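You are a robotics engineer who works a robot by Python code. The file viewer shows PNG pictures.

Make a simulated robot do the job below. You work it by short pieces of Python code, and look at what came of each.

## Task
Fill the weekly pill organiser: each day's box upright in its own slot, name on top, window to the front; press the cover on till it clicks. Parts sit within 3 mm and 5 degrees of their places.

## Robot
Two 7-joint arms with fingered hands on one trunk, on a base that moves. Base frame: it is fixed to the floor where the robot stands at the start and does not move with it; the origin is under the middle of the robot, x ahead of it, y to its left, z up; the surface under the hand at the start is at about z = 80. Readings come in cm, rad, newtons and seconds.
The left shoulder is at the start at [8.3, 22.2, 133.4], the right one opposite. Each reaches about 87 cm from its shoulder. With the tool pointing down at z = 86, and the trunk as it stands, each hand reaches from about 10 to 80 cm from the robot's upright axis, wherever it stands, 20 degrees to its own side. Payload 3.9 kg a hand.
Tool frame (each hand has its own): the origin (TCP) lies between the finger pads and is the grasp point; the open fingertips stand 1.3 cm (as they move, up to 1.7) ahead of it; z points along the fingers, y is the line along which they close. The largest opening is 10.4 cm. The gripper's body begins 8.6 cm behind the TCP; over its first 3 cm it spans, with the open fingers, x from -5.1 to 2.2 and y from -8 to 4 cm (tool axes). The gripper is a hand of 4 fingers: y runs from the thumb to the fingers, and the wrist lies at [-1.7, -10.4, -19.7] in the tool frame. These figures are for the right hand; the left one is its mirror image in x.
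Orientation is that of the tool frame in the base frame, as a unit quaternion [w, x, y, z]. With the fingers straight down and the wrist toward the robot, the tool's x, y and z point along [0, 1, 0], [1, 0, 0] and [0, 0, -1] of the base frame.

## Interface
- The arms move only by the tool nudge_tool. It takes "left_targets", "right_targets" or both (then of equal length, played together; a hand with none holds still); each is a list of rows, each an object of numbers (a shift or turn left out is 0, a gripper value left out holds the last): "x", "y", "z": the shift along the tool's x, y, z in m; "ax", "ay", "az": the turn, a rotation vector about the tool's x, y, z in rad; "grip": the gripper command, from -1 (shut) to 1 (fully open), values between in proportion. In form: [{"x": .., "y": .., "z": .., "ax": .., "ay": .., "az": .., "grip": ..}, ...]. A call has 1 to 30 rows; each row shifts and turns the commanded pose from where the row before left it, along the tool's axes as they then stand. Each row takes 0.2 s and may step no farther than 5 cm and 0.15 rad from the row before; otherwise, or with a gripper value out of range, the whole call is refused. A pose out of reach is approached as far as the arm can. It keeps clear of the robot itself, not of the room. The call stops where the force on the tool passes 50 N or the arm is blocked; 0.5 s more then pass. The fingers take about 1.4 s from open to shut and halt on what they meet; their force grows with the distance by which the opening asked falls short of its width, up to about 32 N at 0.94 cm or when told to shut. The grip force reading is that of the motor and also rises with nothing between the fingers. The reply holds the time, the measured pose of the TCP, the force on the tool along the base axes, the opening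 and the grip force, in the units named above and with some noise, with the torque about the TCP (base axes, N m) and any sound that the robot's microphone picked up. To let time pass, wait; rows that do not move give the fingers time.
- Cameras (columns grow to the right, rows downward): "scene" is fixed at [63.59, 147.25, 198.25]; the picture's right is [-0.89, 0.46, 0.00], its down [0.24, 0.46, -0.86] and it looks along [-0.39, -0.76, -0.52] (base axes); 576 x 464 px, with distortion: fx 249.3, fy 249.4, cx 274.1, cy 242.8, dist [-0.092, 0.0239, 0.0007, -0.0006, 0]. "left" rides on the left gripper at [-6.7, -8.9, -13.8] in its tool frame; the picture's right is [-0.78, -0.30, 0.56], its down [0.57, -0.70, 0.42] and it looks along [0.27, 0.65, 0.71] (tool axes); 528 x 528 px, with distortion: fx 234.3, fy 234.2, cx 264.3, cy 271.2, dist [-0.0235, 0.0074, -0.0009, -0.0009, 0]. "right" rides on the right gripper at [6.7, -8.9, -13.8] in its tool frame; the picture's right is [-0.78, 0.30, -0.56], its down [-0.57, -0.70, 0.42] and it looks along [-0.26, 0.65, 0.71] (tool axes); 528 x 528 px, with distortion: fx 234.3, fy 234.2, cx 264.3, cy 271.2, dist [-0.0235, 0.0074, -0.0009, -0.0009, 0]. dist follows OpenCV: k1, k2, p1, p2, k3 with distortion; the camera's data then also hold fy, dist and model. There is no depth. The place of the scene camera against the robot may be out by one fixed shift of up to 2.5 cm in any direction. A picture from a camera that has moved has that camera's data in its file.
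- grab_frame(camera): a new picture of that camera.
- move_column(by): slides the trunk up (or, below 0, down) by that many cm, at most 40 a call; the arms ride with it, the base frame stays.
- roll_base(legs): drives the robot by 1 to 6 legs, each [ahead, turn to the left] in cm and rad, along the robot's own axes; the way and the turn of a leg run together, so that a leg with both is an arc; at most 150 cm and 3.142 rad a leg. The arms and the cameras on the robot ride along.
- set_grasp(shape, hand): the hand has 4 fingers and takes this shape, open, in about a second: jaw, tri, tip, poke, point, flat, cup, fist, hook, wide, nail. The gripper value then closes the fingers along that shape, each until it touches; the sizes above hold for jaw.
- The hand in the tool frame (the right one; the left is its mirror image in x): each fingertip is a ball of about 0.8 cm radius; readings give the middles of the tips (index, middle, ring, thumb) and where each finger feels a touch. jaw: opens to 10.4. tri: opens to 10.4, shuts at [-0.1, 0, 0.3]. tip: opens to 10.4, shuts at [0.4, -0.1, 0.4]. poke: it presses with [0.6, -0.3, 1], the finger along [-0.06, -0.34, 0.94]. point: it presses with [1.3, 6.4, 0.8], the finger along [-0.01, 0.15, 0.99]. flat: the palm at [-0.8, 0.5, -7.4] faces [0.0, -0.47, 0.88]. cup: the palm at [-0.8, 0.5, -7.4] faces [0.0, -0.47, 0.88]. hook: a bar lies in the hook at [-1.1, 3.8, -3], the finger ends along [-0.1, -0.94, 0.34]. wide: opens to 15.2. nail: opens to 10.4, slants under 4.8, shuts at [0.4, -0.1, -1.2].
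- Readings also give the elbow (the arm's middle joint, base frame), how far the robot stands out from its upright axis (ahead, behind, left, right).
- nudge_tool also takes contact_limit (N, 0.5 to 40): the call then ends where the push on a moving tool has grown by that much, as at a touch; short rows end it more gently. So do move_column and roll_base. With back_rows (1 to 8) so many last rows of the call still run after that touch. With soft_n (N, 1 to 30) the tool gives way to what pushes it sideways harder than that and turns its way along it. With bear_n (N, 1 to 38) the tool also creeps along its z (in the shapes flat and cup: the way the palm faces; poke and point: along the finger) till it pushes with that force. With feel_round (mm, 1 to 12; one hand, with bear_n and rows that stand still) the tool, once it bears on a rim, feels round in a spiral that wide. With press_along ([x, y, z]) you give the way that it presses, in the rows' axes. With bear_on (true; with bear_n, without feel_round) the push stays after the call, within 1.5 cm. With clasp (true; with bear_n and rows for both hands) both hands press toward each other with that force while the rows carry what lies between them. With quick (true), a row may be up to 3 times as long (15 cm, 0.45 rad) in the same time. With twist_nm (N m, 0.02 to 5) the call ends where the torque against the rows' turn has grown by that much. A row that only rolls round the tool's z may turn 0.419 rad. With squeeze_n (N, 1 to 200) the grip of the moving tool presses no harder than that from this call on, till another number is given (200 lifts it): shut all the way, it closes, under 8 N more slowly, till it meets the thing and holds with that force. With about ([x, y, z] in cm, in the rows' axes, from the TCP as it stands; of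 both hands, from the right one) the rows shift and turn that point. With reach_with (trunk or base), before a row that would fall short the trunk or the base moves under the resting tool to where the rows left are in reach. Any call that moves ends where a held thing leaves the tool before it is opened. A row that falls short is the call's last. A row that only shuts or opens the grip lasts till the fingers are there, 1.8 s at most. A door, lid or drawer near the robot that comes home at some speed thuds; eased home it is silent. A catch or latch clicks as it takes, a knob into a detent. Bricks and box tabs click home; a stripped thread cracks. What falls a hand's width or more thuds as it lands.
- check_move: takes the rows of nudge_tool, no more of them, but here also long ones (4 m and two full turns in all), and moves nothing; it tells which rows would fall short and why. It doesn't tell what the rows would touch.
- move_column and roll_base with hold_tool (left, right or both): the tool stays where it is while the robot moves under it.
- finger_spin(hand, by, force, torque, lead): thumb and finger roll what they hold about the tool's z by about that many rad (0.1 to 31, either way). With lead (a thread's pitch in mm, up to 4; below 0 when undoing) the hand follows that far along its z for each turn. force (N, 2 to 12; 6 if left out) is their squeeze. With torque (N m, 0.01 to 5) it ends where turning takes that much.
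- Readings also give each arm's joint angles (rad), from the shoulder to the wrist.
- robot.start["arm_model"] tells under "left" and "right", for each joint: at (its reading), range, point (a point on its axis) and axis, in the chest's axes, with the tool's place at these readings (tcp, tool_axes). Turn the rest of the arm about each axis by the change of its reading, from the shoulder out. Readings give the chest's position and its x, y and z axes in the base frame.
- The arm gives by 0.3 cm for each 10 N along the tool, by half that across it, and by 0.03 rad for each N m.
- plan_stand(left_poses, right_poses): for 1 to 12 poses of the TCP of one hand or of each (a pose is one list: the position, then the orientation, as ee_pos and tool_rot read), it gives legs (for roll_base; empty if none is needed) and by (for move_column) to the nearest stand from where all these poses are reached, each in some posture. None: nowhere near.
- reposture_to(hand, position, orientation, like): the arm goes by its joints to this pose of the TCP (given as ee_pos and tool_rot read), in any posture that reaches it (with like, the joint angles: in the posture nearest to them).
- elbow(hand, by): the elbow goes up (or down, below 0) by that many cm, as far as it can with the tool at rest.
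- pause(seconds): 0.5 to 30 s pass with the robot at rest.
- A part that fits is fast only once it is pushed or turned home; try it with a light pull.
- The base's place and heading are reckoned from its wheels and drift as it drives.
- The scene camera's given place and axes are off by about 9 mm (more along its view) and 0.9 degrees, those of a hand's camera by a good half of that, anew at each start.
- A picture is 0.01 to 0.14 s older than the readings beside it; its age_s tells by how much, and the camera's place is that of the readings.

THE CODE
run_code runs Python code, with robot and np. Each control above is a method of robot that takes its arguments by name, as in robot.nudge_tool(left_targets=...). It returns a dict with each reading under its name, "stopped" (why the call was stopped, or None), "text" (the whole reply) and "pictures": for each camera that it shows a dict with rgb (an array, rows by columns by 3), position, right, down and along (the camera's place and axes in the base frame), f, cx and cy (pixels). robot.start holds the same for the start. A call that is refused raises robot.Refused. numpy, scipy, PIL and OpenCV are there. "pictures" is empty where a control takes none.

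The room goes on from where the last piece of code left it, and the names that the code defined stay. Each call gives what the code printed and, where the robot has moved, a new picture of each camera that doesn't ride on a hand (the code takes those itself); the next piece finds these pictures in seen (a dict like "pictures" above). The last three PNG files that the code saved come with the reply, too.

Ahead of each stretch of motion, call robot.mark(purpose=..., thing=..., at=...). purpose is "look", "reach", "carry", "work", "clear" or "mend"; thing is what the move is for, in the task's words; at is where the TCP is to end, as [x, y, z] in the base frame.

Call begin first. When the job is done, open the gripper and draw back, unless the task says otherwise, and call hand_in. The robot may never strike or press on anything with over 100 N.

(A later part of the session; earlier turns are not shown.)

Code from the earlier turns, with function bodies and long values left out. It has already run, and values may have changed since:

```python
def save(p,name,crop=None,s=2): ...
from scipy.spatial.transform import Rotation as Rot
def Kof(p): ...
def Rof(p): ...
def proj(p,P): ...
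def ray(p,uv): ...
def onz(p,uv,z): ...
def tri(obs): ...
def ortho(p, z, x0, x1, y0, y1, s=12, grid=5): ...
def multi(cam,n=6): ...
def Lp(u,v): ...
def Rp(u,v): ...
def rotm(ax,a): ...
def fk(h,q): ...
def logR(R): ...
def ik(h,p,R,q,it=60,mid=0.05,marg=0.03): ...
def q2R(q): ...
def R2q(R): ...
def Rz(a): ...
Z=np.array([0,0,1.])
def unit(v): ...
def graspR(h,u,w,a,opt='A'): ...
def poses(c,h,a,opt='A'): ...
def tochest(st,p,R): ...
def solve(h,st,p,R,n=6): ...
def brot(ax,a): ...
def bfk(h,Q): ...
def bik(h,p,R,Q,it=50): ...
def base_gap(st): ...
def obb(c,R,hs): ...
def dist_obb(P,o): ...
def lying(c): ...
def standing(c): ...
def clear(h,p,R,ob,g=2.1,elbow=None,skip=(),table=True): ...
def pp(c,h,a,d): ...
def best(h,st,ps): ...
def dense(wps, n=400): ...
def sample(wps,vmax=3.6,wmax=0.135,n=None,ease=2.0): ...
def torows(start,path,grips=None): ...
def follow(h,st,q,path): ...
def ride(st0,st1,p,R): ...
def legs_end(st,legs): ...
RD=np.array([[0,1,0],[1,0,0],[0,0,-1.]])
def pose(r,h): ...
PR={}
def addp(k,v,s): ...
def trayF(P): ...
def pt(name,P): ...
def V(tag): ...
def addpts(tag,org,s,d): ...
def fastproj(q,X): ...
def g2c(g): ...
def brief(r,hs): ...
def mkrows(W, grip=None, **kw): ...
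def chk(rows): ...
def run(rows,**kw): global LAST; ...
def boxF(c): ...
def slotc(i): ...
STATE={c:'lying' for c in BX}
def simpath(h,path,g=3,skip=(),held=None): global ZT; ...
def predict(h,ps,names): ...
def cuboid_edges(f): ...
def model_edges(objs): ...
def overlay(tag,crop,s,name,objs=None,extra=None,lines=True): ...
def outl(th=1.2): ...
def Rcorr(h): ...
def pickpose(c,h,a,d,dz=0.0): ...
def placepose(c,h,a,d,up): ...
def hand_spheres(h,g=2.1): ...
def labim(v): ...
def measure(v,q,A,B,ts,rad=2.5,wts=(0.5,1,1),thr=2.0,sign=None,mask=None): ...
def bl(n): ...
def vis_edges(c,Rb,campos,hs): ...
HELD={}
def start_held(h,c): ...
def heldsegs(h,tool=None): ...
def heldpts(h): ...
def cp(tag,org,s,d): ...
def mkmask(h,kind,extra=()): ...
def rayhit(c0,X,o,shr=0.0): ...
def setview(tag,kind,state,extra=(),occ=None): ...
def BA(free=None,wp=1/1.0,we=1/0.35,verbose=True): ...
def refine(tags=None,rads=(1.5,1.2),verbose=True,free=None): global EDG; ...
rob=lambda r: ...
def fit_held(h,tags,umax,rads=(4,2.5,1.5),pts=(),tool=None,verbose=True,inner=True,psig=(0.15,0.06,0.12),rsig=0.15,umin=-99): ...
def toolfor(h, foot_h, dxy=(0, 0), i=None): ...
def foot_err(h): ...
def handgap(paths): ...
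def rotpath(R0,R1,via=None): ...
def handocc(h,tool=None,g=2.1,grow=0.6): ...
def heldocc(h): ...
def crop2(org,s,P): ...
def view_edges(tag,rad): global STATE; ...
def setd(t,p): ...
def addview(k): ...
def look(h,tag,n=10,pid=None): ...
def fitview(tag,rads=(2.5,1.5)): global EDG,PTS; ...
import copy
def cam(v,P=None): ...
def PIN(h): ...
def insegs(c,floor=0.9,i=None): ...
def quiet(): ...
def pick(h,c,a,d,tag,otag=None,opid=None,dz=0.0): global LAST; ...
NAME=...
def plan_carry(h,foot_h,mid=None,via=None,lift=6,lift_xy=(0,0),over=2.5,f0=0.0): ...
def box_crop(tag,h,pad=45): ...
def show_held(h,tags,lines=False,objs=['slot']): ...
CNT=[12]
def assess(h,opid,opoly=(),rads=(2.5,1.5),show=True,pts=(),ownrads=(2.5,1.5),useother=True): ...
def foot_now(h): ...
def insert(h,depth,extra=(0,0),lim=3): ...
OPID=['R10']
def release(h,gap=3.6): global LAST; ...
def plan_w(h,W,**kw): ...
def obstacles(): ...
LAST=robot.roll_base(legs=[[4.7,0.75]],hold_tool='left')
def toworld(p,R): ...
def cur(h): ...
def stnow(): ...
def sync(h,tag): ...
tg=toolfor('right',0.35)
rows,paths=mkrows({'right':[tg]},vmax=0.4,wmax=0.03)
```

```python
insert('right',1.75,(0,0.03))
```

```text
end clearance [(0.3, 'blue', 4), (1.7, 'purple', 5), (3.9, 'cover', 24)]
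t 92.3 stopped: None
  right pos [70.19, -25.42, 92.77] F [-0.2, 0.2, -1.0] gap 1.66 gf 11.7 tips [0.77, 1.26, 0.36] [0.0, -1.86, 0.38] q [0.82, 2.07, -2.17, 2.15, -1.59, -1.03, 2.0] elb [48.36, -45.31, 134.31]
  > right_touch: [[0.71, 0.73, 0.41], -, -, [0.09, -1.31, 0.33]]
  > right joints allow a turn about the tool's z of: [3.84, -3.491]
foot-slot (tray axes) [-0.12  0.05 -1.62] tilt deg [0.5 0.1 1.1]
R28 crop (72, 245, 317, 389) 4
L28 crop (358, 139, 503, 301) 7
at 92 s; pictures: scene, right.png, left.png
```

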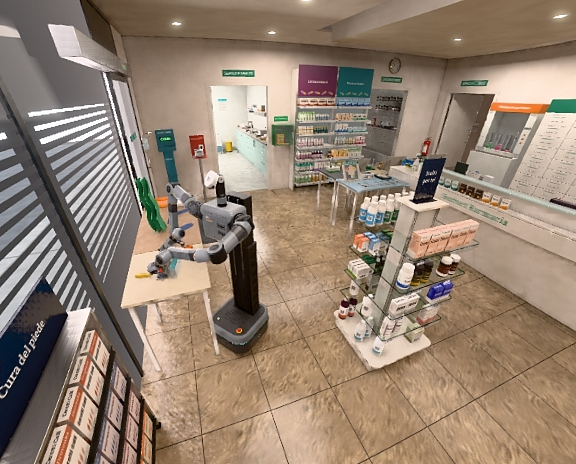

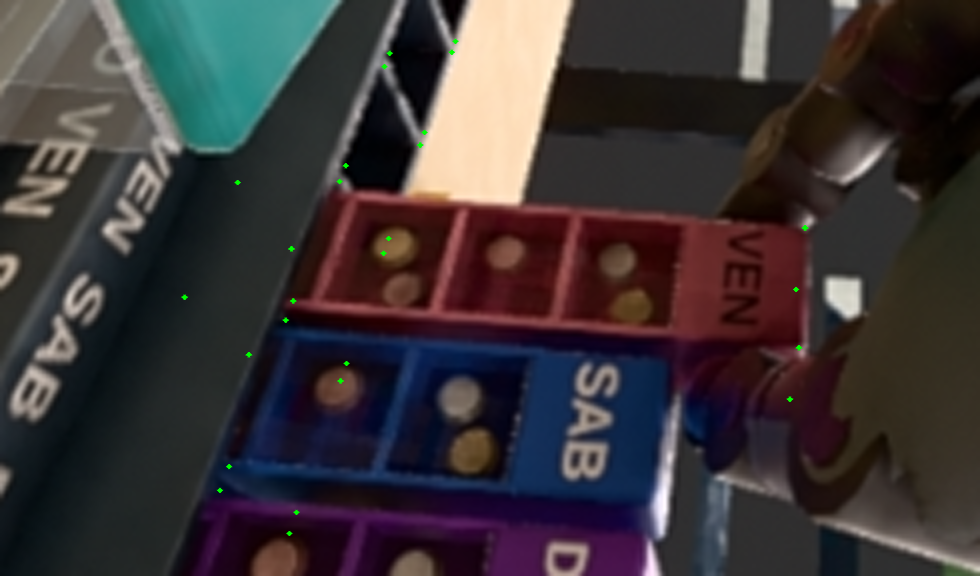

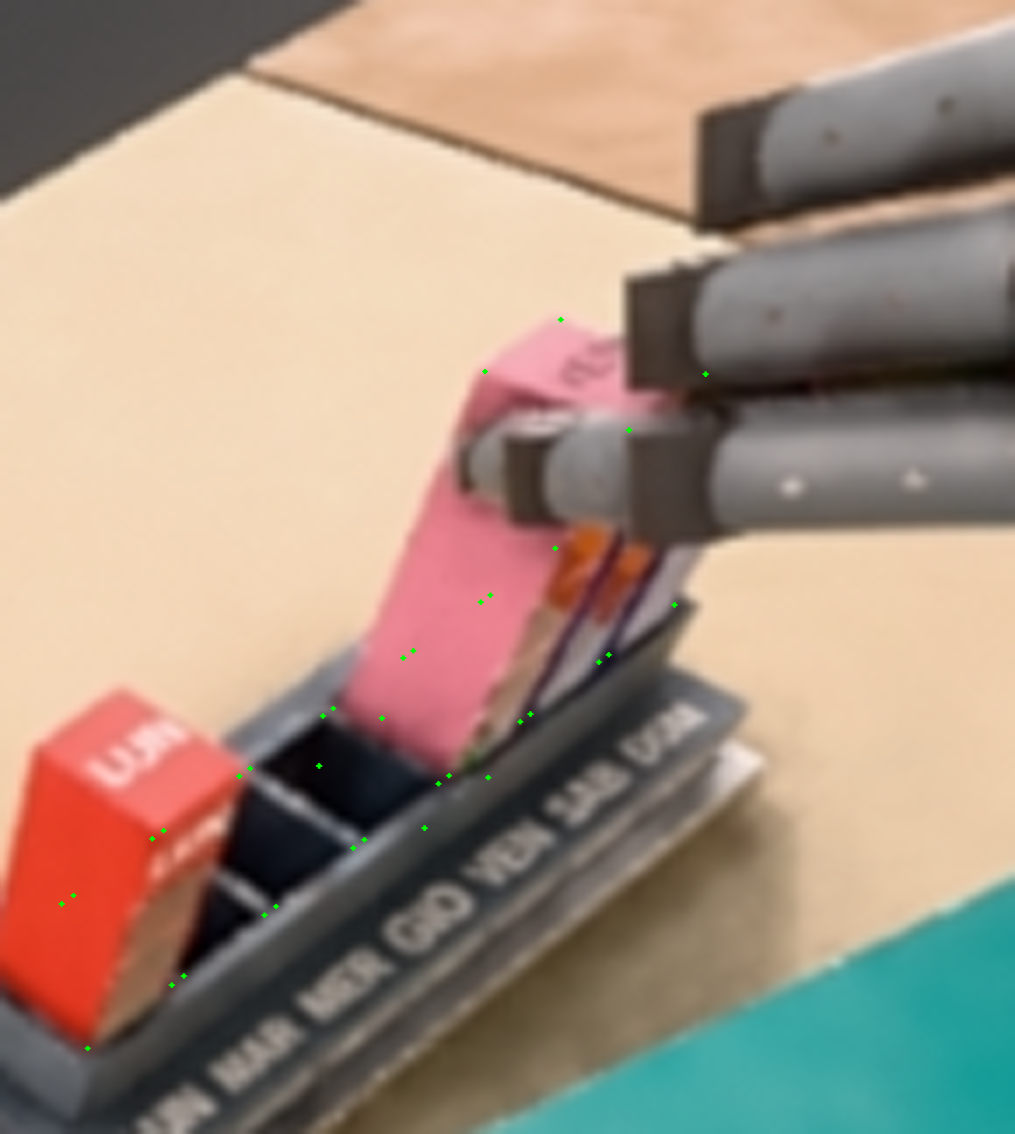

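```python
release('right',3.4); look('left','L29',4,pid='L23')
overlay('L29',(358,139,503,301),7,'left.png',objs=[],extra=insegs('pink'),lines=False)
pk=pickpose('yellow','right',28,1.05); pre=(pk[0]+Z*4.0,pk[1])
p,R=cur('right'); rp=rotpath(R,pre[1])
W=[(p+np.array([0.5,0,4.]),rp(0.05)),(np.array([80,-24,96.]),rp(0.55)),(pre[0]+np.array([-1,0,3.]),rp(0.95)),pre]
rows,paths=mkrows({'right':W},grip={'right':{4:g2c(4.4)}},wmax=0.14); simpath('right',paths['right'],3.6); handgap(paths); ok=chk(rows)
ob=obstacles(); print([clear('right',*ps,ob,4)[0] for ps in paths['right']])
chk(mkrows({'right':W+[pk]},wmax=0.14)[0])
```

```text
t 93.8 stopped: None
  right pos [70.22, -25.43, 92.8] F [0.9, 0.0, 2.0] gap 3.52 gf 0.0 tips [0.87, 2.55, 0.46] [-0.1, -2.61, 0.28] q [0.82, 2.07, -2.17, 2.15, -1.59, -1.03, 2.0] elb [48.36, -45.31, 134.31]
  > left_mean force: [-0.06, -0.22, -0.06]
  > right_mean force: [-0.01, 0.04, 0.52]
  > right_touch: [-, -, -, [0.4, -3.01, 1.34]]
  > right joints allow a turn about the tool's z of: [3.84, -3.491]
right sim worst margin (np.float64(0.03), 2, 5) err 3.69 q [ 0.7  1.2 -1.4  0.5 -0.3  1.3  1.9] elbow [ 62. -34. 116.] clear ((1.1, 'blue', 4), 0)
hand gap 17.4 at 5
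CHECK 14 rows: right hand would fall short: row 6, 7, 8, 9, 10, 11, 12, 13, 14 (row 6: joint 7 at its end (1 is at the shoulder); short by 1.7 cm and 0.122 rad; another posture of the arm reaches the last pose; with reach_with the robot looks for a place from which the rows are in reach)
right fingertips at the last pose, as now bent (base frame): [[90.2, -20.7, 85.2], [92.2, -25.1, 89.0], [93.8, -26.5, 88.9], [88.2, -25.7, 85.4]]
[(1.0, 'blue', 4), (3.4, 'blue', 4), (4.2, 'blue', 4), (4.2, 'blue', 4), (4.7, 'pink', 4), (5.6, 'pink', 4), (6.8, 'pink', 4), (8.1, 'pink', 4), (9.0, 'table', 0), (9.0, 'table', 0), (7.8, 'yellow', 0), (5.1, 'yellow', 0), (3.1, 'yellow', 4), (2.4, 'yellow', 4)]
CHECK 15 rows: right hand would fall short: row 6, 7, 8, 9, 10, 11, 12, 13, 14 (row 6: joint 7 at its end (1 is at the shoulder); short by 1.7 cm and 0.122 rad; another posture of the arm reaches the last pose; with reach_with the robot looks for a place from which the rows are in reach)
right fingertips at the last pose, as now bent (base frame): [[90.2, -20.7, 81.3], [92.2, -25.1, 85.0], [93.8, -26.5, 84.9], [88.2, -25.6, 81.4]]
at 94 s; pictures: scene, left.png
```

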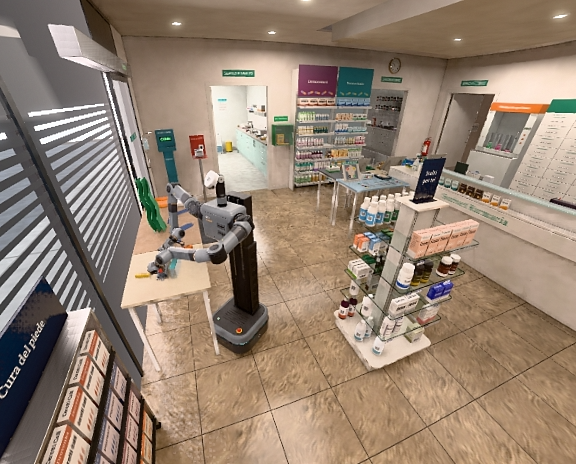

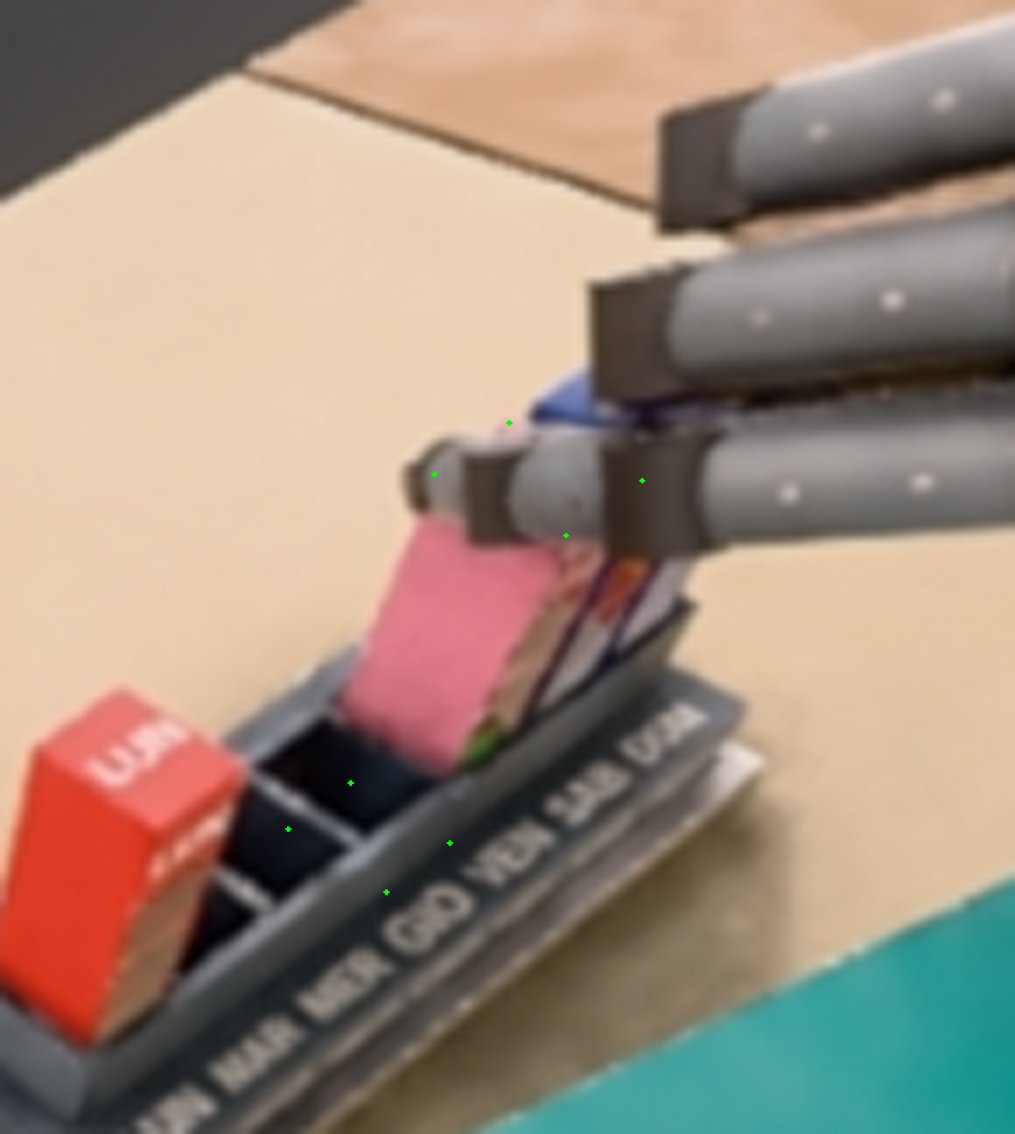

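```python
def fkw(h,q,st=None):
    st=st or stnow(); p,R,P,_=fk(h,q); Rb=Rz(st[2]); t=np.array([st[0],st[1],st[3]]); return Rb@p+t,Rb@R
st=stnow(); q0=np.array(LAST['right_joint angles'])
up=(p+np.array([0.5,0,4.]),R); qa=ik('right',*tochest(st,*up),q0,mid=0)[0]
hi=(pre[0]+np.array([-1,0,3.]),pre[1]); qb=ik('right',*tochest(st,*hi),np.array([0.7,1.2,-1.4,0.7,-0.3,1.3,1.9]))[0]; print(qa.round(2),qb.round(2))
for f in np.linspace(0,1,9):
    ps=fkw('right',qa+(qb-qa)*f); print(f,ps[0].round(1),ps[1][:,2].round(2),ps[1][:,1].round(2),clear('right',*ps,ob,4)[0])
W=[up]+[fkw('right',qa+(qb-qa)*f) for f in (0.25,0.45,0.65,0.85)]+[pre]
rows,paths=mkrows({'right':W},grip={'right':{4:g2c(4.4)}},wmax=0.14); simpath('right',paths['right'],3.6); handgap(paths); ok=chk(rows)
```

```text
[ 0.84  2.27 -2.09  2.25 -1.66 -0.89  2.07] [ 0.67  1.34 -1.33  0.76 -0.35  1.21  1.92]
0.0 [ 70.6 -25.6  96.8] [ 0.85 -0.07 -0.53] [0.23 0.94 0.23] (4.2, 'blue', 4)
0.125 [ 75.2 -30.8  91.2] [ 0.73 -0.24 -0.64] [0.33 0.94 0.02] (1.6, 'pink', 2)
0.25 [ 79.3 -35.   87.3] [ 0.58 -0.39 -0.71] [ 0.42  0.9  -0.14] (2.2, 'blue', 17)
0.375 [ 82.6 -37.4  84.8] [ 0.41 -0.48 -0.78] [ 0.49  0.83 -0.26] (3.7, 'purple', 24)
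0.5 [ 85.  -37.6  83.3] [ 0.22 -0.5  -0.84] [ 0.53  0.78 -0.33] (2.2, 'table', 1)
0.625 [ 86.7 -35.8  82.7] [ 0.02 -0.43 -0.9 ] [ 0.55  0.76 -0.35] (1.9, 'table', 1)
0.75 [ 87.7 -32.3  83.2] [-0.16 -0.28 -0.95] [ 0.55  0.77 -0.32] (2.6, 'yellow', 1)
0.875 [ 88.3 -27.9  85.1] [-0.31 -0.06 -0.95] [ 0.55  0.8  -0.23] (0.9, 'yellow', 0)
1.0 [ 88.6 -23.8  88.5] [-0.43  0.19 -0.88] [ 0.54  0.83 -0.08] (5.1, 'yellow', 0)
right sim worst margin (np.float64(0.27), 4, 1) err 0.01 q [ 0.6  1.2 -1.2  0.5 -0.5  1.3  1.9] elbow [ 61. -34. 115.] clear ((0.7, 'yellow', 0), 14)
hand gap 19.4 at 1
CHECK 18 rows: every row is in reach
at 94 s; pictures: scene
```

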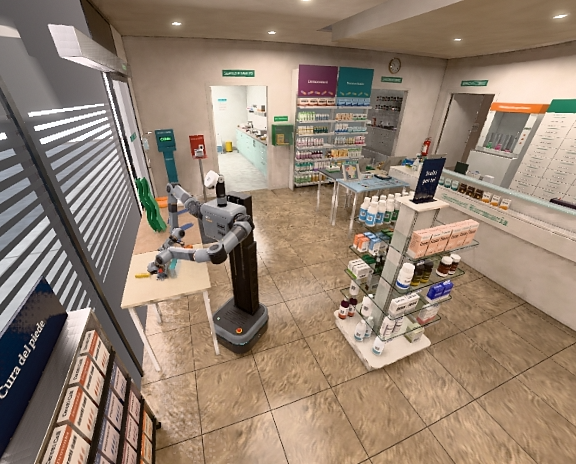

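```python
Rs=[fkw('right',qa+(qb-qa)*f)[1] for f in (0.25,0.45,0.65,0.85)]
for Ps in [[(77,-29,96),(82,-30,94),(86,-28.5,92),(88.3,-25.5,89.5)],[(78,-32,95),(83,-34,93),(86.5,-31,91),(88.3,-26,89)]]:
    W=[up]+[(np.array(a,float),b) for a,b in zip(Ps,Rs)]+[pre]
    rows,paths=mkrows({'right':W},grip={'right':{4:g2c(4.4)}},wmax=0.13); simpath('right',paths['right'],3.6); ok=chk(rows)
    print([clear('right',*ps,ob,4)[0] for ps in paths['right']])
    if ok: break
```

```text
right sim worst margin (np.float64(0.03), 2, 12) err 9.13 q [-1.1  2.5 -0.1  1.6  0.9  0.8  1.3] elbow [ 60. -31. 137.] clear ((1.1, 'blue', 4), 0)
CHECK 18 rows: every row is in reach
[(1.1, 'blue', 4), (3.5, 'blue', 4), (4.3, 'blue', 4), (4.8, 'blue', 4), (5.5, 'pink', 0), (6.4, 'pink', 1), (7.8, 'pink', 1), (8.9, 'purple', 5), (9.0, 'table', 0), (8.4, 'yellow', 0), (7.4, 'yellow', 0), (6.6, 'yellow', 0), (6.0, 'yellow', 0), (5.3, 'yellow', 0), (4.4, 'yellow', 0), (3.4, 'yellow', 0), (2.7, 'yellow', 0), (2.4, 'yellow', 4)]
at 94 s; pictures: scene
```

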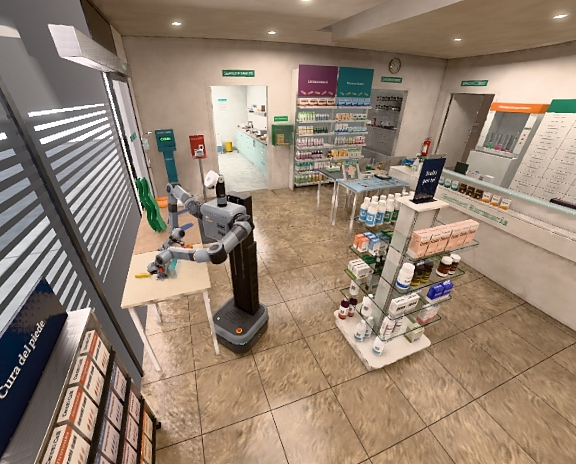

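```python
for Ps in [[(78,-32,95),(83,-34,93),(86.5,-31,91),(88.3,-26,89)],[(78.5,-33,94.5),(84,-36,91),(87,-33,89.5),(88.3,-27,88.5)]]:
    W=[up]+[(np.array(a,float),b) for a,b in zip(Ps,Rs)]+[pre]
    rows,paths=mkrows({'right':W},grip={'right':{4:g2c(4.4)}},wmax=0.13); simpath('right',paths['right'],3.6); ok=chk(rows)
    print([clear('right',*ps,ob,4)[0] for ps in paths['right']])
    chk({'right_targets':rows['right_targets']+torows(pre,sample([pre,pk],vmax=2))})
```

```text
right sim worst margin (np.float64(0.03), 1, 11) err 9.13 q [-1.1  2.5 -0.1  1.6  0.9  0.8  1.3] elbow [ 60. -31. 137.] clear ((1.1, 'blue', 4), 0)
CHECK 18 rows: every row is in reach
[(1.1, 'blue', 4), (3.5, 'blue', 4), (4.2, 'blue', 4), (4.8, 'pink', 0), (5.6, 'pink', 1), (6.6, 'pink', 2), (8.1, 'pink', 2), (9.0, 'table', 0), (9.0, 'table', 0), (9.0, 'table', 0), (7.4, 'yellow', 0), (6.1, 'yellow', 0), (5.3, 'yellow', 0), (4.8, 'yellow', 0), (4.1, 'yellow', 0), (3.2, 'yellow', 0), (2.7, 'yellow', 0), (2.4, 'yellow', 4)]
CHECK 23 rows: every row is in reach
right sim worst margin (np.float64(0.26), 2, 4) err 0.01 q [ 0.6  1.1 -1.1  0.5 -0.5  1.3  1.9] elbow [ 61. -34. 115.] clear ((1.1, 'blue', 4), 0)
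CHECK 18 rows: every row is in reach
[(1.1, 'blue', 4), (3.5, 'blue', 4), (4.2, 'blue', 4), (4.8, 'purple', 4), (5.7, 'blue', 1), (6.6, 'pink', 2), (8.3, 'blue', 2), (9.0, 'purple', 24), (9.0, 'table', 0), (8.8, 'yellow', 1), (7.3, 'yellow', 0), (5.8, 'yellow', 0), (4.7, 'yellow', 0), (4.2, 'yellow', 0), (3.8, 'yellow', 0), (3.0, 'yellow', 0), (2.6, 'yellow', 0), (2.4, 'yellow', 4)]
CHECK 23 rows: every row is in reach
at 94 s; pictures: scene
```

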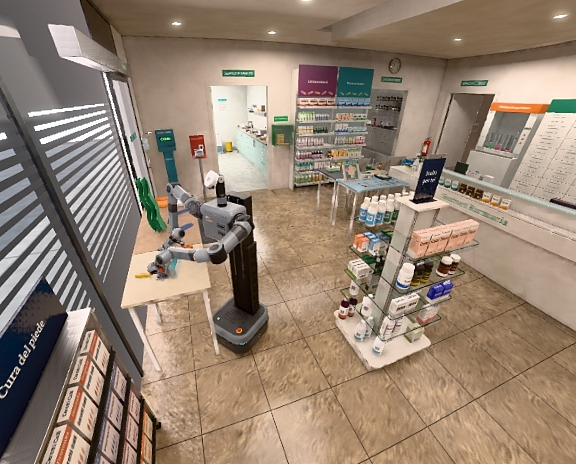

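```python
robot.mark(purpose='reach',thing=NAME['yellow'],at=pre[0].round(1).tolist())
run(rows)
look('right','R30'); setview('R30','mid',STATE); refine(['R30'],rads=(3,1.5),verbose=False); sync('right','R30')
print(np.round([PR[f'vR30_{i}'] for i in range(6)],3),[round(PR['yellow'+k],3) for k in 'xya'],cur('right')[0],pre[0])
overlay('R30',(0,100,400,500),3,'right.png',objs=['yellow','slot'],extra=insegs('red')+insegs('pink'))
look('left','L30',4,pid='L23'); save(L30,'left.png')
```

```text
t 98.0 stopped: None
  right pos [89.68, -23.34, 85.17] F [0.0, 0.1, -0.5] gap 4.22 gf 0.0 tips [0.93, 3.11, 0.48] [0.07, -3.06, 0.21] q [0.59, 1.09, -0.91, 0.43, -0.73, 1.35, 1.92] elb [61.24, -33.15, 113.61]
  > right joints allow a turn about the tool's z of: [0.698, 0.0]
[-0.03  -0.007  0.01   0.     0.002 -0.001] [85.342, -22.438, -0.344] [ 89.53173533 -23.69354079  85.23152711] [ 89.61127748 -23.77660694  85.47597041]
at 98 s; pictures: scene, right.png, left.png
```

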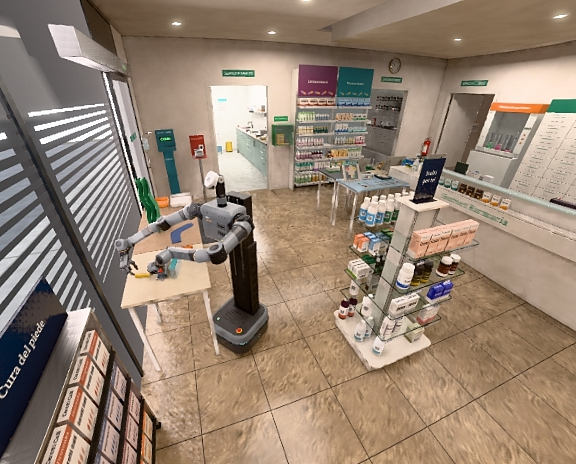

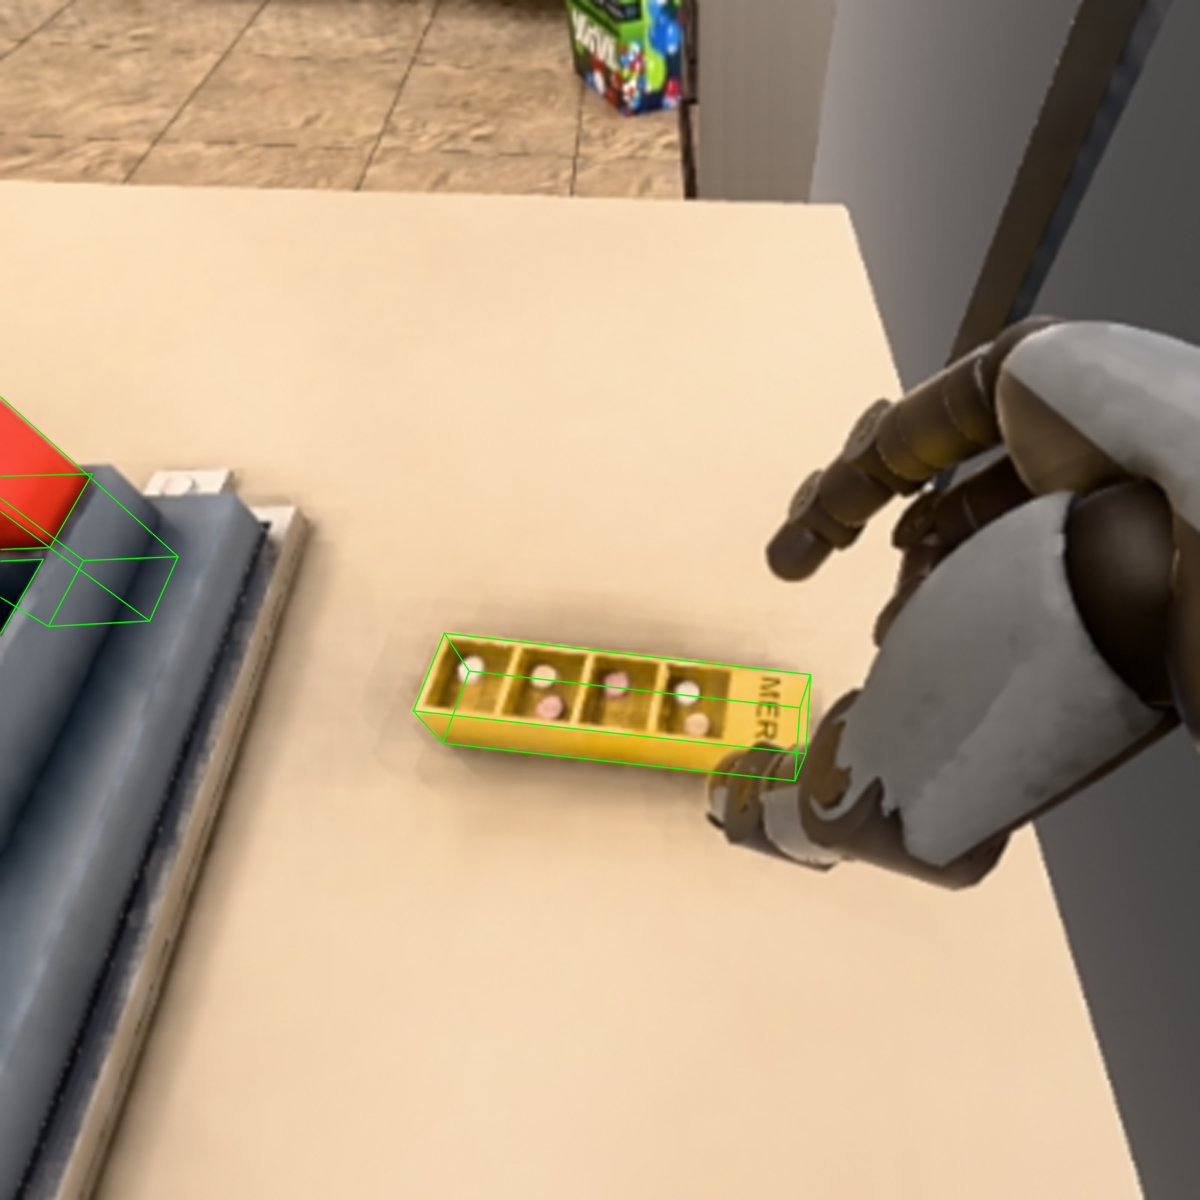

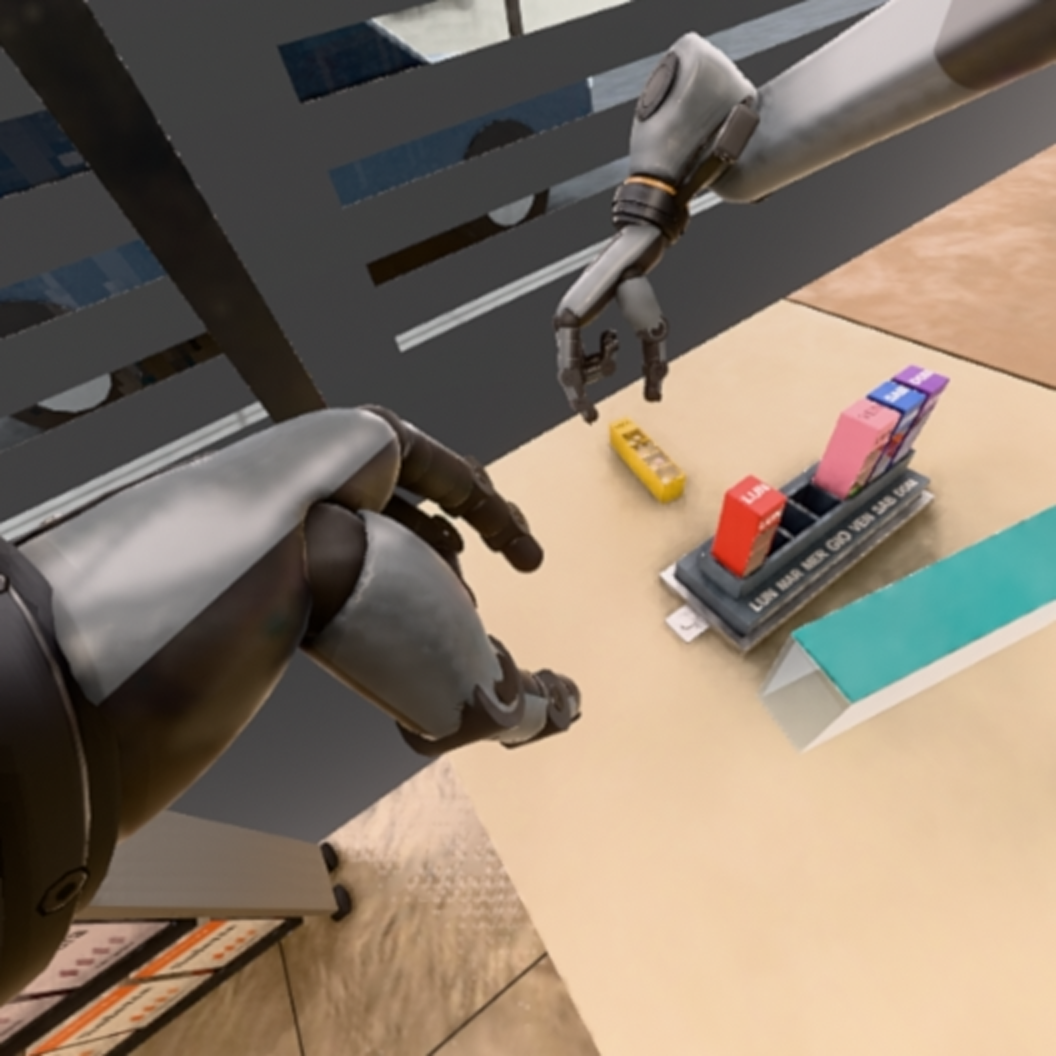

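```python
pk=pickpose('yellow','right',28,1.05); rows,paths=mkrows({'right':[(pk[0]+Z*2.5,pk[1]),pk]},vmax=2.0,wmax=0.08); simpath('right',paths['right'],4.4,('yellow',))
if chk(rows) and pick('right','yellow',28,1.05,'R31'):
    H0=copy.deepcopy(HELD['right']); fit_held('right',['R31'],2.5,rads=(6,4,2.5,1.5)); overlay('R31',(100,220,340,400),5,'right.png',objs=[],extra=heldsegs('right'))
    HELD['right']=H0
    o,Rt=trayF(PR); p0,R0=cur('right'); tg=toolfor('right',0.7); rp=rotpath(R0,tg[1])
    W=[(p0+np.array([-1,0,6]),rp(0.03)),(np.array([82,-22.5,95.]),rp(0.5)),(tg[0]+Rt[:,0]*3.5+Z*1.5,rp(0.97)),tg]
    rows,paths,ok=plan_w('right',W)
```

```text
right sim worst margin (np.float64(0.09), 4, 2) err 0.08 q [ 0.7  1.  -1.8  0.2  0.   1.4  1.7] elbow [ 62. -30. 111.] clear ((2.3, 'table', 1), 3)
CHECK 4 rows: every row is in reach
right sim worst margin (np.float64(0.09), 4, 2) err 0.08 q [ 0.7  1.  -1.8  0.2  0.   1.4  1.7] elbow [ 62. -30. 111.] clear ((2.3, 'table', 1), 3)
t 100.1 stopped: None
  right pos [89.74, -23.47, 81.64] F [0.3, 0.8, 0.0] gap 4.22 gf 0.1 tips [0.93, 3.11, 0.48] [0.07, -3.06, 0.21] q [0.73, 0.97, -1.73, 0.2, 0.03, 1.36, 1.74] elb [61.98, -29.56, 111.61]
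  > right joints allow a turn about the tool's z of: [0.0, 0.0]
t 101.8 stopped: None
  right pos [89.72, -23.49, 81.61] F [0.5, -0.3, 0.8] gap 1.61 gf 12.1 tips [0.75, 1.59, 0.36] [-0.16, -1.62, 0.4] q [0.73, 0.97, -1.73, 0.2, 0.02, 1.36, 1.74] elb [61.98, -29.56, 111.61]
  > left_mean force: [-0.09, -0.05, -0.02]
  > right_mean force: [0.08, 0.05, 0.15]
  > right_touch: [[0.61, 1.08, 0.36], -, -, [0.01, -1.03, 0.4]]
  > right joints allow a turn about the tool's z of: [0.0, 0.0]
R31 edges 0 view corr [0. 0. 0. 0. 0. 0.]
fit [('R31', 24, 0.24), ('R31', 12, -0.3), ('R31', 27, -0.85), ('R31', 3, 0.36), ('R31', 37, 0.26)] 
 dx [-0.21 -0.03 -0.1 ] drot deg [-4.9 -6.9  0.7] pin [4.22 0.02 0.02] pin0 [ 4.    0.   -0.06]
right sim worst margin (np.float64(0.03), 3, 8) err 0.82 q [ 0.3  2.  -1.5  2.3 -1.4 -1.1  1.8] elbow [ 50. -44. 134.] clear ((3.0, 'cover', 24), 14) held (0.7, 'tray', 14)
hand gap 14.0 at 12
dist [6.0, 5.7, 6.2, 6.0, 5.0, 4.3, 3.8, 3.4, 3.3, 3.5, 3.3, 2.9, 2.2, 1.1, 0.7]
CHECK 15 rows: right hand would fall short: row 9, 10, 11, 12, 13 (row 9: joint 3 at its end (1 is at the shoulder); short by 0.5 cm and 0.07 rad; another posture of the arm reaches the last pose; with reach_with the robot looks for a place from which the rows are in reach)
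right fingertips at the last pose, as now bent (base frame): [[71.2, -18.8, 94.6], [66.7, -20.8, 98.3], [66.7, -21.6, 100.2], [70.9, -22.2, 94.8]]
at 102 s; pictures: scene, right.png
```

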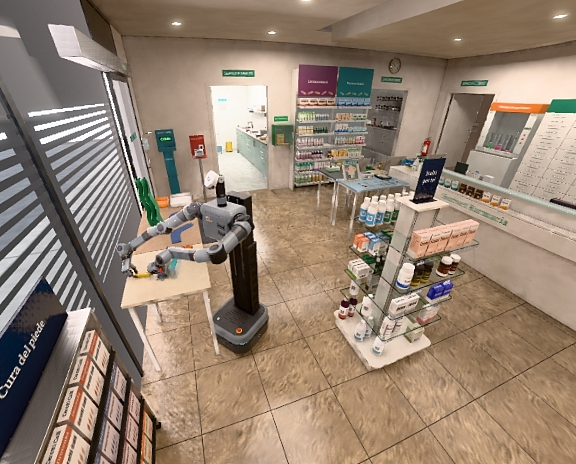

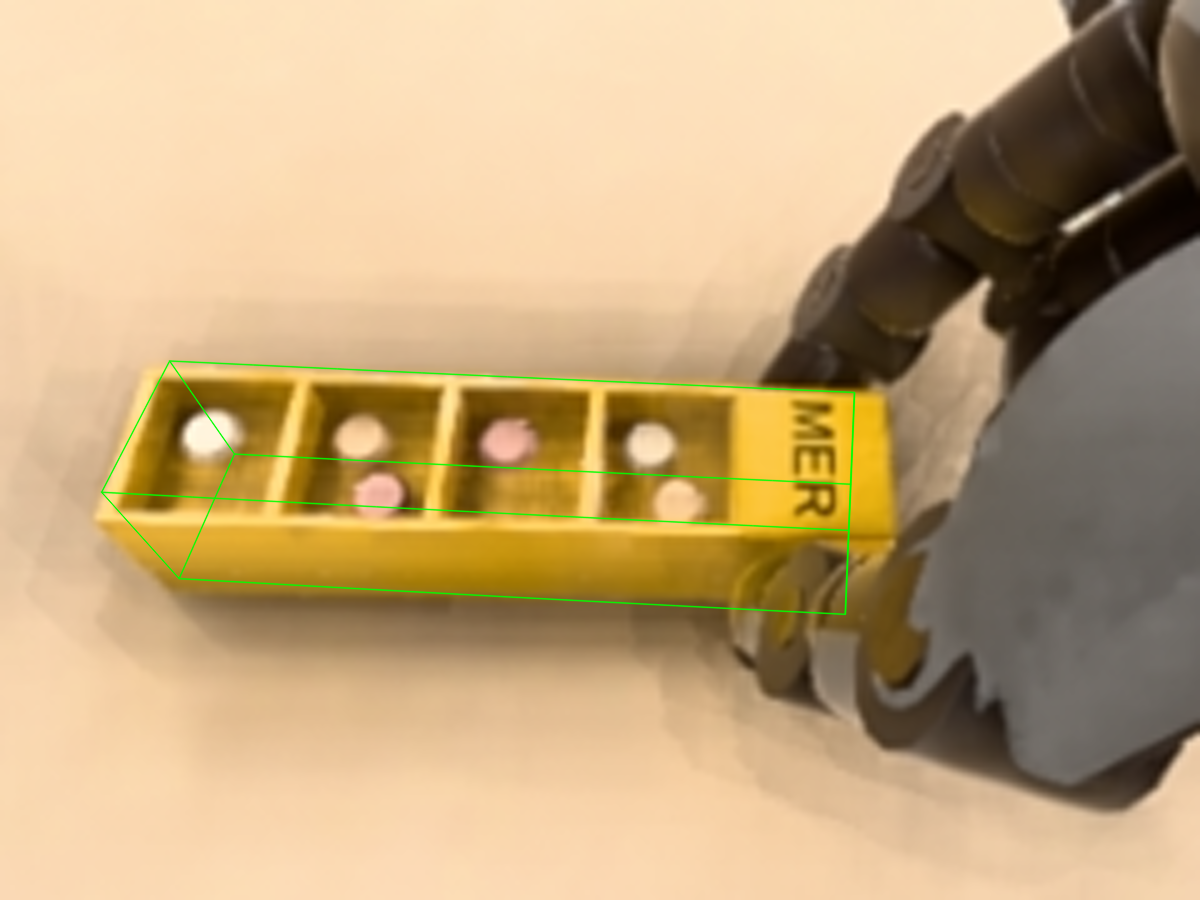

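```python
pts=cp('R31',(100,220),5,{(-1,1,1):(148,367),(-1,-1,1):(95,519),(-1,-1,0):(176,591),(1,1,1):(886,392),(1,-1,1):(896,541)})
H0=copy.deepcopy(HELD['right']); fit_held('right',['R31'],2.5,rads=(0,1.2),pts=pts)
tg=toolfor('right',0.7); rp=rotpath(R0,tg[1])
def tw(f,ang,ax): return Rot.from_rotvec(np.array(ax)*np.radians(ang)).as_matrix()@rp(f)
for name,W in {
 'rev':[(p0+np.array([-1,-0.5,5]),rp(0.02)),(np.array([86.5,-31,92.]),Rs[2]),(np.array([83,-32,95.]),Rs[1]),(np.array([78.5,-27,97.]),Rs[0]),(tg[0]+Rt[:,0]*3+Z*1.5,rp(1)),tg],
 'rev-half':[(p0+np.array([-1,-0.3,5]),rp(0.02)),(np.array([83,-27,95.]),Rs[1]),(tg[0]+Rt[:,0]*3.5+Z*1.5,rp(0.97)),tg],
 'other':[(p0+np.array([-1,0,6]),rp(0.03)),(np.array([82,-21,95.]),tw(0.5,15,[1,0,0])),(tg[0]+Rt[:,0]*3.5+Z*1.5,rp(0.97)),tg]}.items():
    print(name); rows,paths,ok=plan_w('right',W,wmax=0.135); globals()['P_'+name.replace('-','')]=(rows,paths,ok)
```

```text
fit [('R31', 40, -0.13), ('R31', 13, 0.01), ('R31', 47, -0.12), ('R31', 8, -0.08), ('R31', 44, -0.18)] 
 dx [ 0.18 -0.    0.09] drot deg [ 1.  -1.2  5.2] pin [ 3.82  0.02 -0.15] pin0 [ 4.    0.   -0.06]
rev
right sim worst margin (np.float64(0.03), 2, 13) err 5.38 q [ 0.4  2.  -1.7  2.2 -1.4 -1.1  1.9] elbow [ 51. -45. 133.] clear ((2.6, 'cover', 24), 18) held (0.7, 'tray', 18)
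hand gap 14.3 at 16
dist [6.1, 5.7, 6.1, 6.4, 6.6, 6.7, 7.0, 7.0, 6.4, 5.7, 4.7, 3.2, 2.2, 2.0, 2.0, 2.2, 2.3, 1.1, 0.7]
CHECK 19 rows: right hand would fall short: row 15, 16, 17, 18, 19 (row 15: joint 2, 7 at its end (1 is at the shoulder); short by 0.8 cm and 0.07 rad; another posture of the arm reaches the last pose; with reach_with the robot looks for a place from which the rows are in reach)
right fingertips at the last pose, as now bent (base frame): [[71.3, -18.9, 94.6], [66.9, -21.0, 98.1], [66.9, -22.1, 100.0], [70.9, -22.2, 94.4]]
rev-half
right sim worst margin (np.float64(0.03), 2, 13) err 5.53 q [ 0.4  2.  -1.7  2.2 -1.4 -1.2  1.9] elbow [ 51. -45. 133.] clear ((2.6, 'cover', 24), 18) held (0.7, 'tray', 18)
hand gap 14.2 at 16
dist [6.1, 5.8, 5.8, 6.2, 5.8, 5.3, 5.1, 5.0, 4.9, 4.7, 4.4, 4.2, 4.0, 3.7, 3.2, 2.9, 1.9, 1.0, 0.7]
CHECK 19 rows: right hand would fall short: row 15, 16, 17, 18, 19 (row 15: joint 2, 7 at its end (1 is at the shoulder); short by 0.6 cm and 0.052 rad; another posture of the arm reaches the last pose; with reach_with the robot looks for a place from which the rows are in reach)
right fingertips at the last pose, as now bent (base frame): [[71.3, -18.8, 94.6], [66.9, -21.0, 98.1], [66.9, -22.1, 99.9], [70.9, -22.2, 94.4]]
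other
right sim worst margin (np.float64(0.03), 2, 14) err 1.37 q [-1.1  2.4 -0.1  2.5  2.2  1.5 -1.4] elbow [ 59. -34. 136.] clear ((2.6, 'cover', 24), 16) held (0.7, 'tray', 16)
hand gap 14.0 at 13
dist [6.2, 6.0, 6.1, 6.4, 5.2, 4.1, 3.2, 2.6, 2.1, 1.9, 2.1, 2.4, 2.8, 2.7, 1.9, 1.0, 0.7]
CHECK 17 rows: every row is in reach
at 102 s; pictures: scene
```

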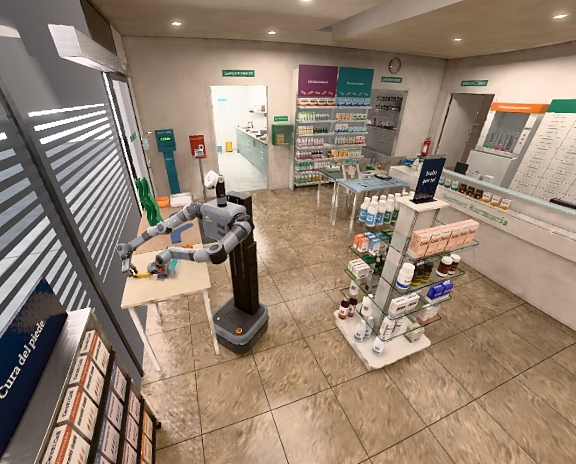

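```python
Hf=copy.deepcopy(HELD['right']); Hd=HELD['right']; Hd['R']=H0['R']@Rot.from_rotvec(logR(H0['R'].T@Hf['R'])*0.55).as_matrix(); Hd['pin']=(H0['pin']+Hf['pin'])/2; Hd['c']=Hd['pinT']-Hd['R']@Hd['pin']
tg=toolfor('right',0.7); rp=rotpath(R0,tg[1])
W=[(p0+np.array([-1,0,6]),rp(0.03)),(np.array([82,-21.3,95.5]),tw(0.5,15,[1,0,0])),(tg[0]+Rt[:,0]*3.5+Z*1.5,rp(0.97)),tg]
rows,paths,ok=plan_w('right',W,wmax=0.135)
ext=[(tg[0]+Z*z+Rt[:,1]*y,tg[1]) for z,y in[(-0.3,0.4),(-0.4,-0.4),(-1.5,0),(-2.7,0),(-1,0),(1.5,0)]]
ok2=chk({'right_targets':rows['right_targets']+torows(tg,ext)})
if ok and ok2:
    robot.mark(purpose='carry',thing=NAME['yellow']+' to its slot',at=tg[0].round(1).tolist())
    run(rows); CNT[0]=31; assess('right','L23',rads=(3,2,1.5))
```

```text
right sim worst margin (np.float64(0.03), 2, 14) err 5.9 q [-1.1  2.5 -0.   2.5  2.5  1.8 -1.3] elbow [ 60. -30. 137.] clear ((2.8, 'cover', 24), 16) held (0.7, 'tray', 16)
hand gap 14.0 at 13
dist [6.1, 5.8, 6.0, 6.4, 5.1, 4.1, 3.3, 2.6, 2.1, 2.0, 2.1, 2.5, 2.8, 2.7, 1.9, 1.0, 0.7]
CHECK 17 rows: right hand would fall short: row 16 (row 16: joint 2, 4 at its end (1 is at the shoulder); short by 2.1 cm and 0.017 rad; another posture of the arm reaches the last pose; with reach_with the robot looks for a place from which the rows are in reach)
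right fingertips at the last pose, as now bent (base frame): [[71.3, -18.8, 94.6], [66.8, -20.9, 98.2], [66.8, -21.9, 100.1], [70.9, -22.2, 94.6]]
CHECK 23 rows: right hand would fall short: row 16, 23 (row 16: joint 2, 4 at its end (1 is at the shoulder); short by 2.1 cm and 0.017 rad; another posture of the arm reaches the last pose; with reach_with the robot looks for a place from which the rows are in reach)
right fingertips at the last pose, as now bent (base frame): [[71.3, -18.8, 96.1], [66.8, -20.9, 99.7], [66.8, -21.9, 101.6], [70.9, -22.1, 96.1]]
at 102 s; pictures: scene
```

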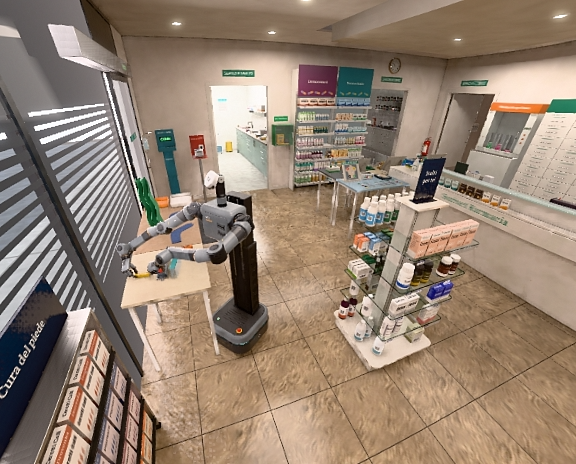

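```python
def follow2(h,q,sts,poses):
    worst=(9,0);err=0
    for st,ps in zip(sts,poses):
        Q,E,w,e=follow(h,st,q,[ps]); q=Q[-1]; worst=min(worst,w[:2]); err=max(err,e)
    return q,E[-1],worst,err
S_=stnow(); M=(np.array([78,-21.6,96.5]),tw(0.78,6,[1,0,0]))
W=[(p0+np.array([-1,0,6]),rp(0.03)),(np.array([83,-21.6,94.5]),tw(0.45,12,[1,0,0])),M]
rows,paths,ok=plan_w('right',W,wmax=0.135)
qM=follow('right',S_,np.array(LAST['right_joint angles']),paths['right'])[0][-1]
for legs in ([[-15,-0.7]],[[-18,-0.7]],[[-18,-0.55]]):
    sts=[legs_end(S_,[[legs[0][0]*f,legs[0][1]*f]])+(S_[3],) for f in np.linspace(0,1,15)]; SC=sts[-1]
    print(legs,np.round(SC,2),'gap',min(round(base_gap(s),1) for s in sts))
    q,e,w,er=follow2('right',qM,sts,[M]*15); print(' hold right',q.round(1),e.round(0),w,er)
    ql,e,w,er=follow2('left',np.array(LAST['left_joint angles']),sts,[cur('left')]*15); print(' hold left',ql.round(1),e.round(0),w,er)
    Q,E,w,er=follow('right',SC,q,sample([M,tg,(tg[0]-Z*2.5,tg[1])])); q=Q[-1]; print(' place',q.round(1),E[-1].round(0),w,er); c_=(tg[0]-Z*2.5,tg[1])
    for c in ['green','orange']:
        pk=pickpose(c,'right',32,1.05); pl=placepose(c,'right',32,1.05,2.2); r1=rotpath(c_[1],pk[1],RD); r2=rotpath(pk[1],pl[1],RD)
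        Q,E,w,er=follow('right',SC,q,sample([c_,(c_[0]+Z*4,c_[1]),(np.array([58,-34,99.]),r1(.5)),(pk[0]+Z*8,r1(.95)),pk])); q=Q[-1]; print(' ',c,'reach',q.round(1),E[-1].round(0),w,er)
        Q,E,w,er=follow('right',SC,q,sample([pk,(pk[0]+Z*7,pk[1]),(np.array([58,-34,101.]),r2(.5)),(pl[0]+Z*9,r2(.97)),pl])); q=Q[-1]; print(' ',c,'carry',q.round(1),E[-1].round(0),w,er); c_=pl
```

```text
right sim worst margin (np.float64(0.05), 4, 12) err 0.01 q [ 0.3  2.2 -1.1  2.5  2.1  0.7 -1.1] elbow [ 49. -42. 139.] clear ((3.1, 'table', 5), 0) held (2.2, 'red', 9)
hand gap 14.9 at 12
dist [6.1, 5.8, 6.1, 6.2, 5.1, 4.2, 3.5, 2.9, 2.4, 2.2, 2.2, 2.3, 2.3]
CHECK 13 rows: every row is in reach
[[-15, -0.7]] [  5.12  -7.09  -0.18 124.04] gap 3.4
 hold right [ 1.6  0.7 -1.9  1.4  2.2  0.2 -1. ] [ 36. -44. 128.] (np.float64(0.05), 4) 0
 hold left [ 0.7  1.1 -0.7  1.7  1.4 -0.8  0.5] [ 37.  33. 115.] (np.float64(0.8), 4) 0
 place [ 1.4  0.8 -1.8  1.7  2.4  0.6 -1.8] [ 33. -48. 123.] (np.float64(0.37), 5, 2) 0.0
  green reach [-0.4  0.1 -0.2  2.2  2.7  1.3 -1.4] [ -1. -31.  96.] (np.float64(0.05), 4, 19) 0.01
  green carry [ 1.5  0.9 -1.9  1.7  2.5  0.5 -1.8] [ 33. -48. 126.] (np.float64(0.03), 5, 12) 0.82
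  orange reach [-0.4  0.   0.   2.2  2.6  1.3 -1.4] [ -1. -30.  96.] (np.float64(0.05), 4, 20) 0.01
  orange carry [ 1.5  0.7 -1.9  1.7  2.6  0.6 -1.8] [ 36. -44. 127.] (np.float64(0.03), 5, 19) 0.35
[[-18, -0.7]] [  2.22  -7.58  -0.18 124.04] gap 3.4
 hold right [ 1.5  0.6 -1.8  1.3  2.   0.1 -0.9] [ 33. -43. 125.] (np.float64(0.05), 4) 0.01
 hold left [ 0.7  1.  -0.7  1.6  1.4 -0.9  0.4] [ 35.  30. 114.] (np.float64(0.85), 2) 0
 place [ 1.4  0.8 -1.8  1.6  2.4  0.5 -1.8] [ 31. -47. 122.] (np.float64(0.4), 5, 3) 0.0
  green reach [-0.3  0.1 -0.2  2.1  2.6  1.3 -1.5] [ -1. -31.  96.] (np.float64(0.04), 5, 11) 0.01
  green carry [ 1.5  0.8 -1.9  1.6  2.5  0.5 -1.7] [ 31. -47. 126.] (np.float64(0.03), 5, 12) 0.99
  orange reach [-0.3  0.   0.   2.1  2.6  1.3 -1.4] [ -1. -30.  96.] (np.float64(0.1), 5, 8) 0.01
  orange carry [ 1.5  0.6 -1.9  1.5  2.6  0.5 -1.8] [ 33. -43. 126.] (np.float64(0.03), 5, 19) 0.48
[[-18, -0.55]] [ 2.3600e+00 -8.9100e+00 -3.0000e-02  1.2404e+02] gap 3.4
 hold right [ 1.6  0.9 -1.9  1.4  2.3  0.2 -1.1] [ 36. -44. 129.] (np.float64(0.05), 4) 0
 hold left [ 0.9  0.8 -0.7  1.4  1.4 -0.9  0.3] [ 34.  27. 114.] (np.float64(0.85), 2) 0
 place [ 1.3  1.  -1.8  1.7  2.5  0.6 -1.9] [ 34. -49. 123.] (np.float64(0.33), 5, 2) 0.0
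  green reach [-0.4  0.1 -0.1  2.2  2.6  1.3 -1.4] [ -1. -33.  97.] (np.float64(0.03), 4, 19) 0.01
  green carry [ 1.4  1.  -1.9  1.8  2.5  0.5 -1.8] [ 34. -49. 126.] (np.float64(0.03), 5, 13) 0.8
  orange reach [-0.4  0.   0.1  2.2  2.6  1.3 -1.3] [ -1. -31.  96.] (np.float64(0.03), 4, 20) 0.01
  orange carry [ 1.5  0.8 -1.9  1.7  2.7  0.6 -1.8] [ 36. -45. 127.] (np.float64(0.03), 5, 19) 0.51
at 102 s; pictures: scene
```

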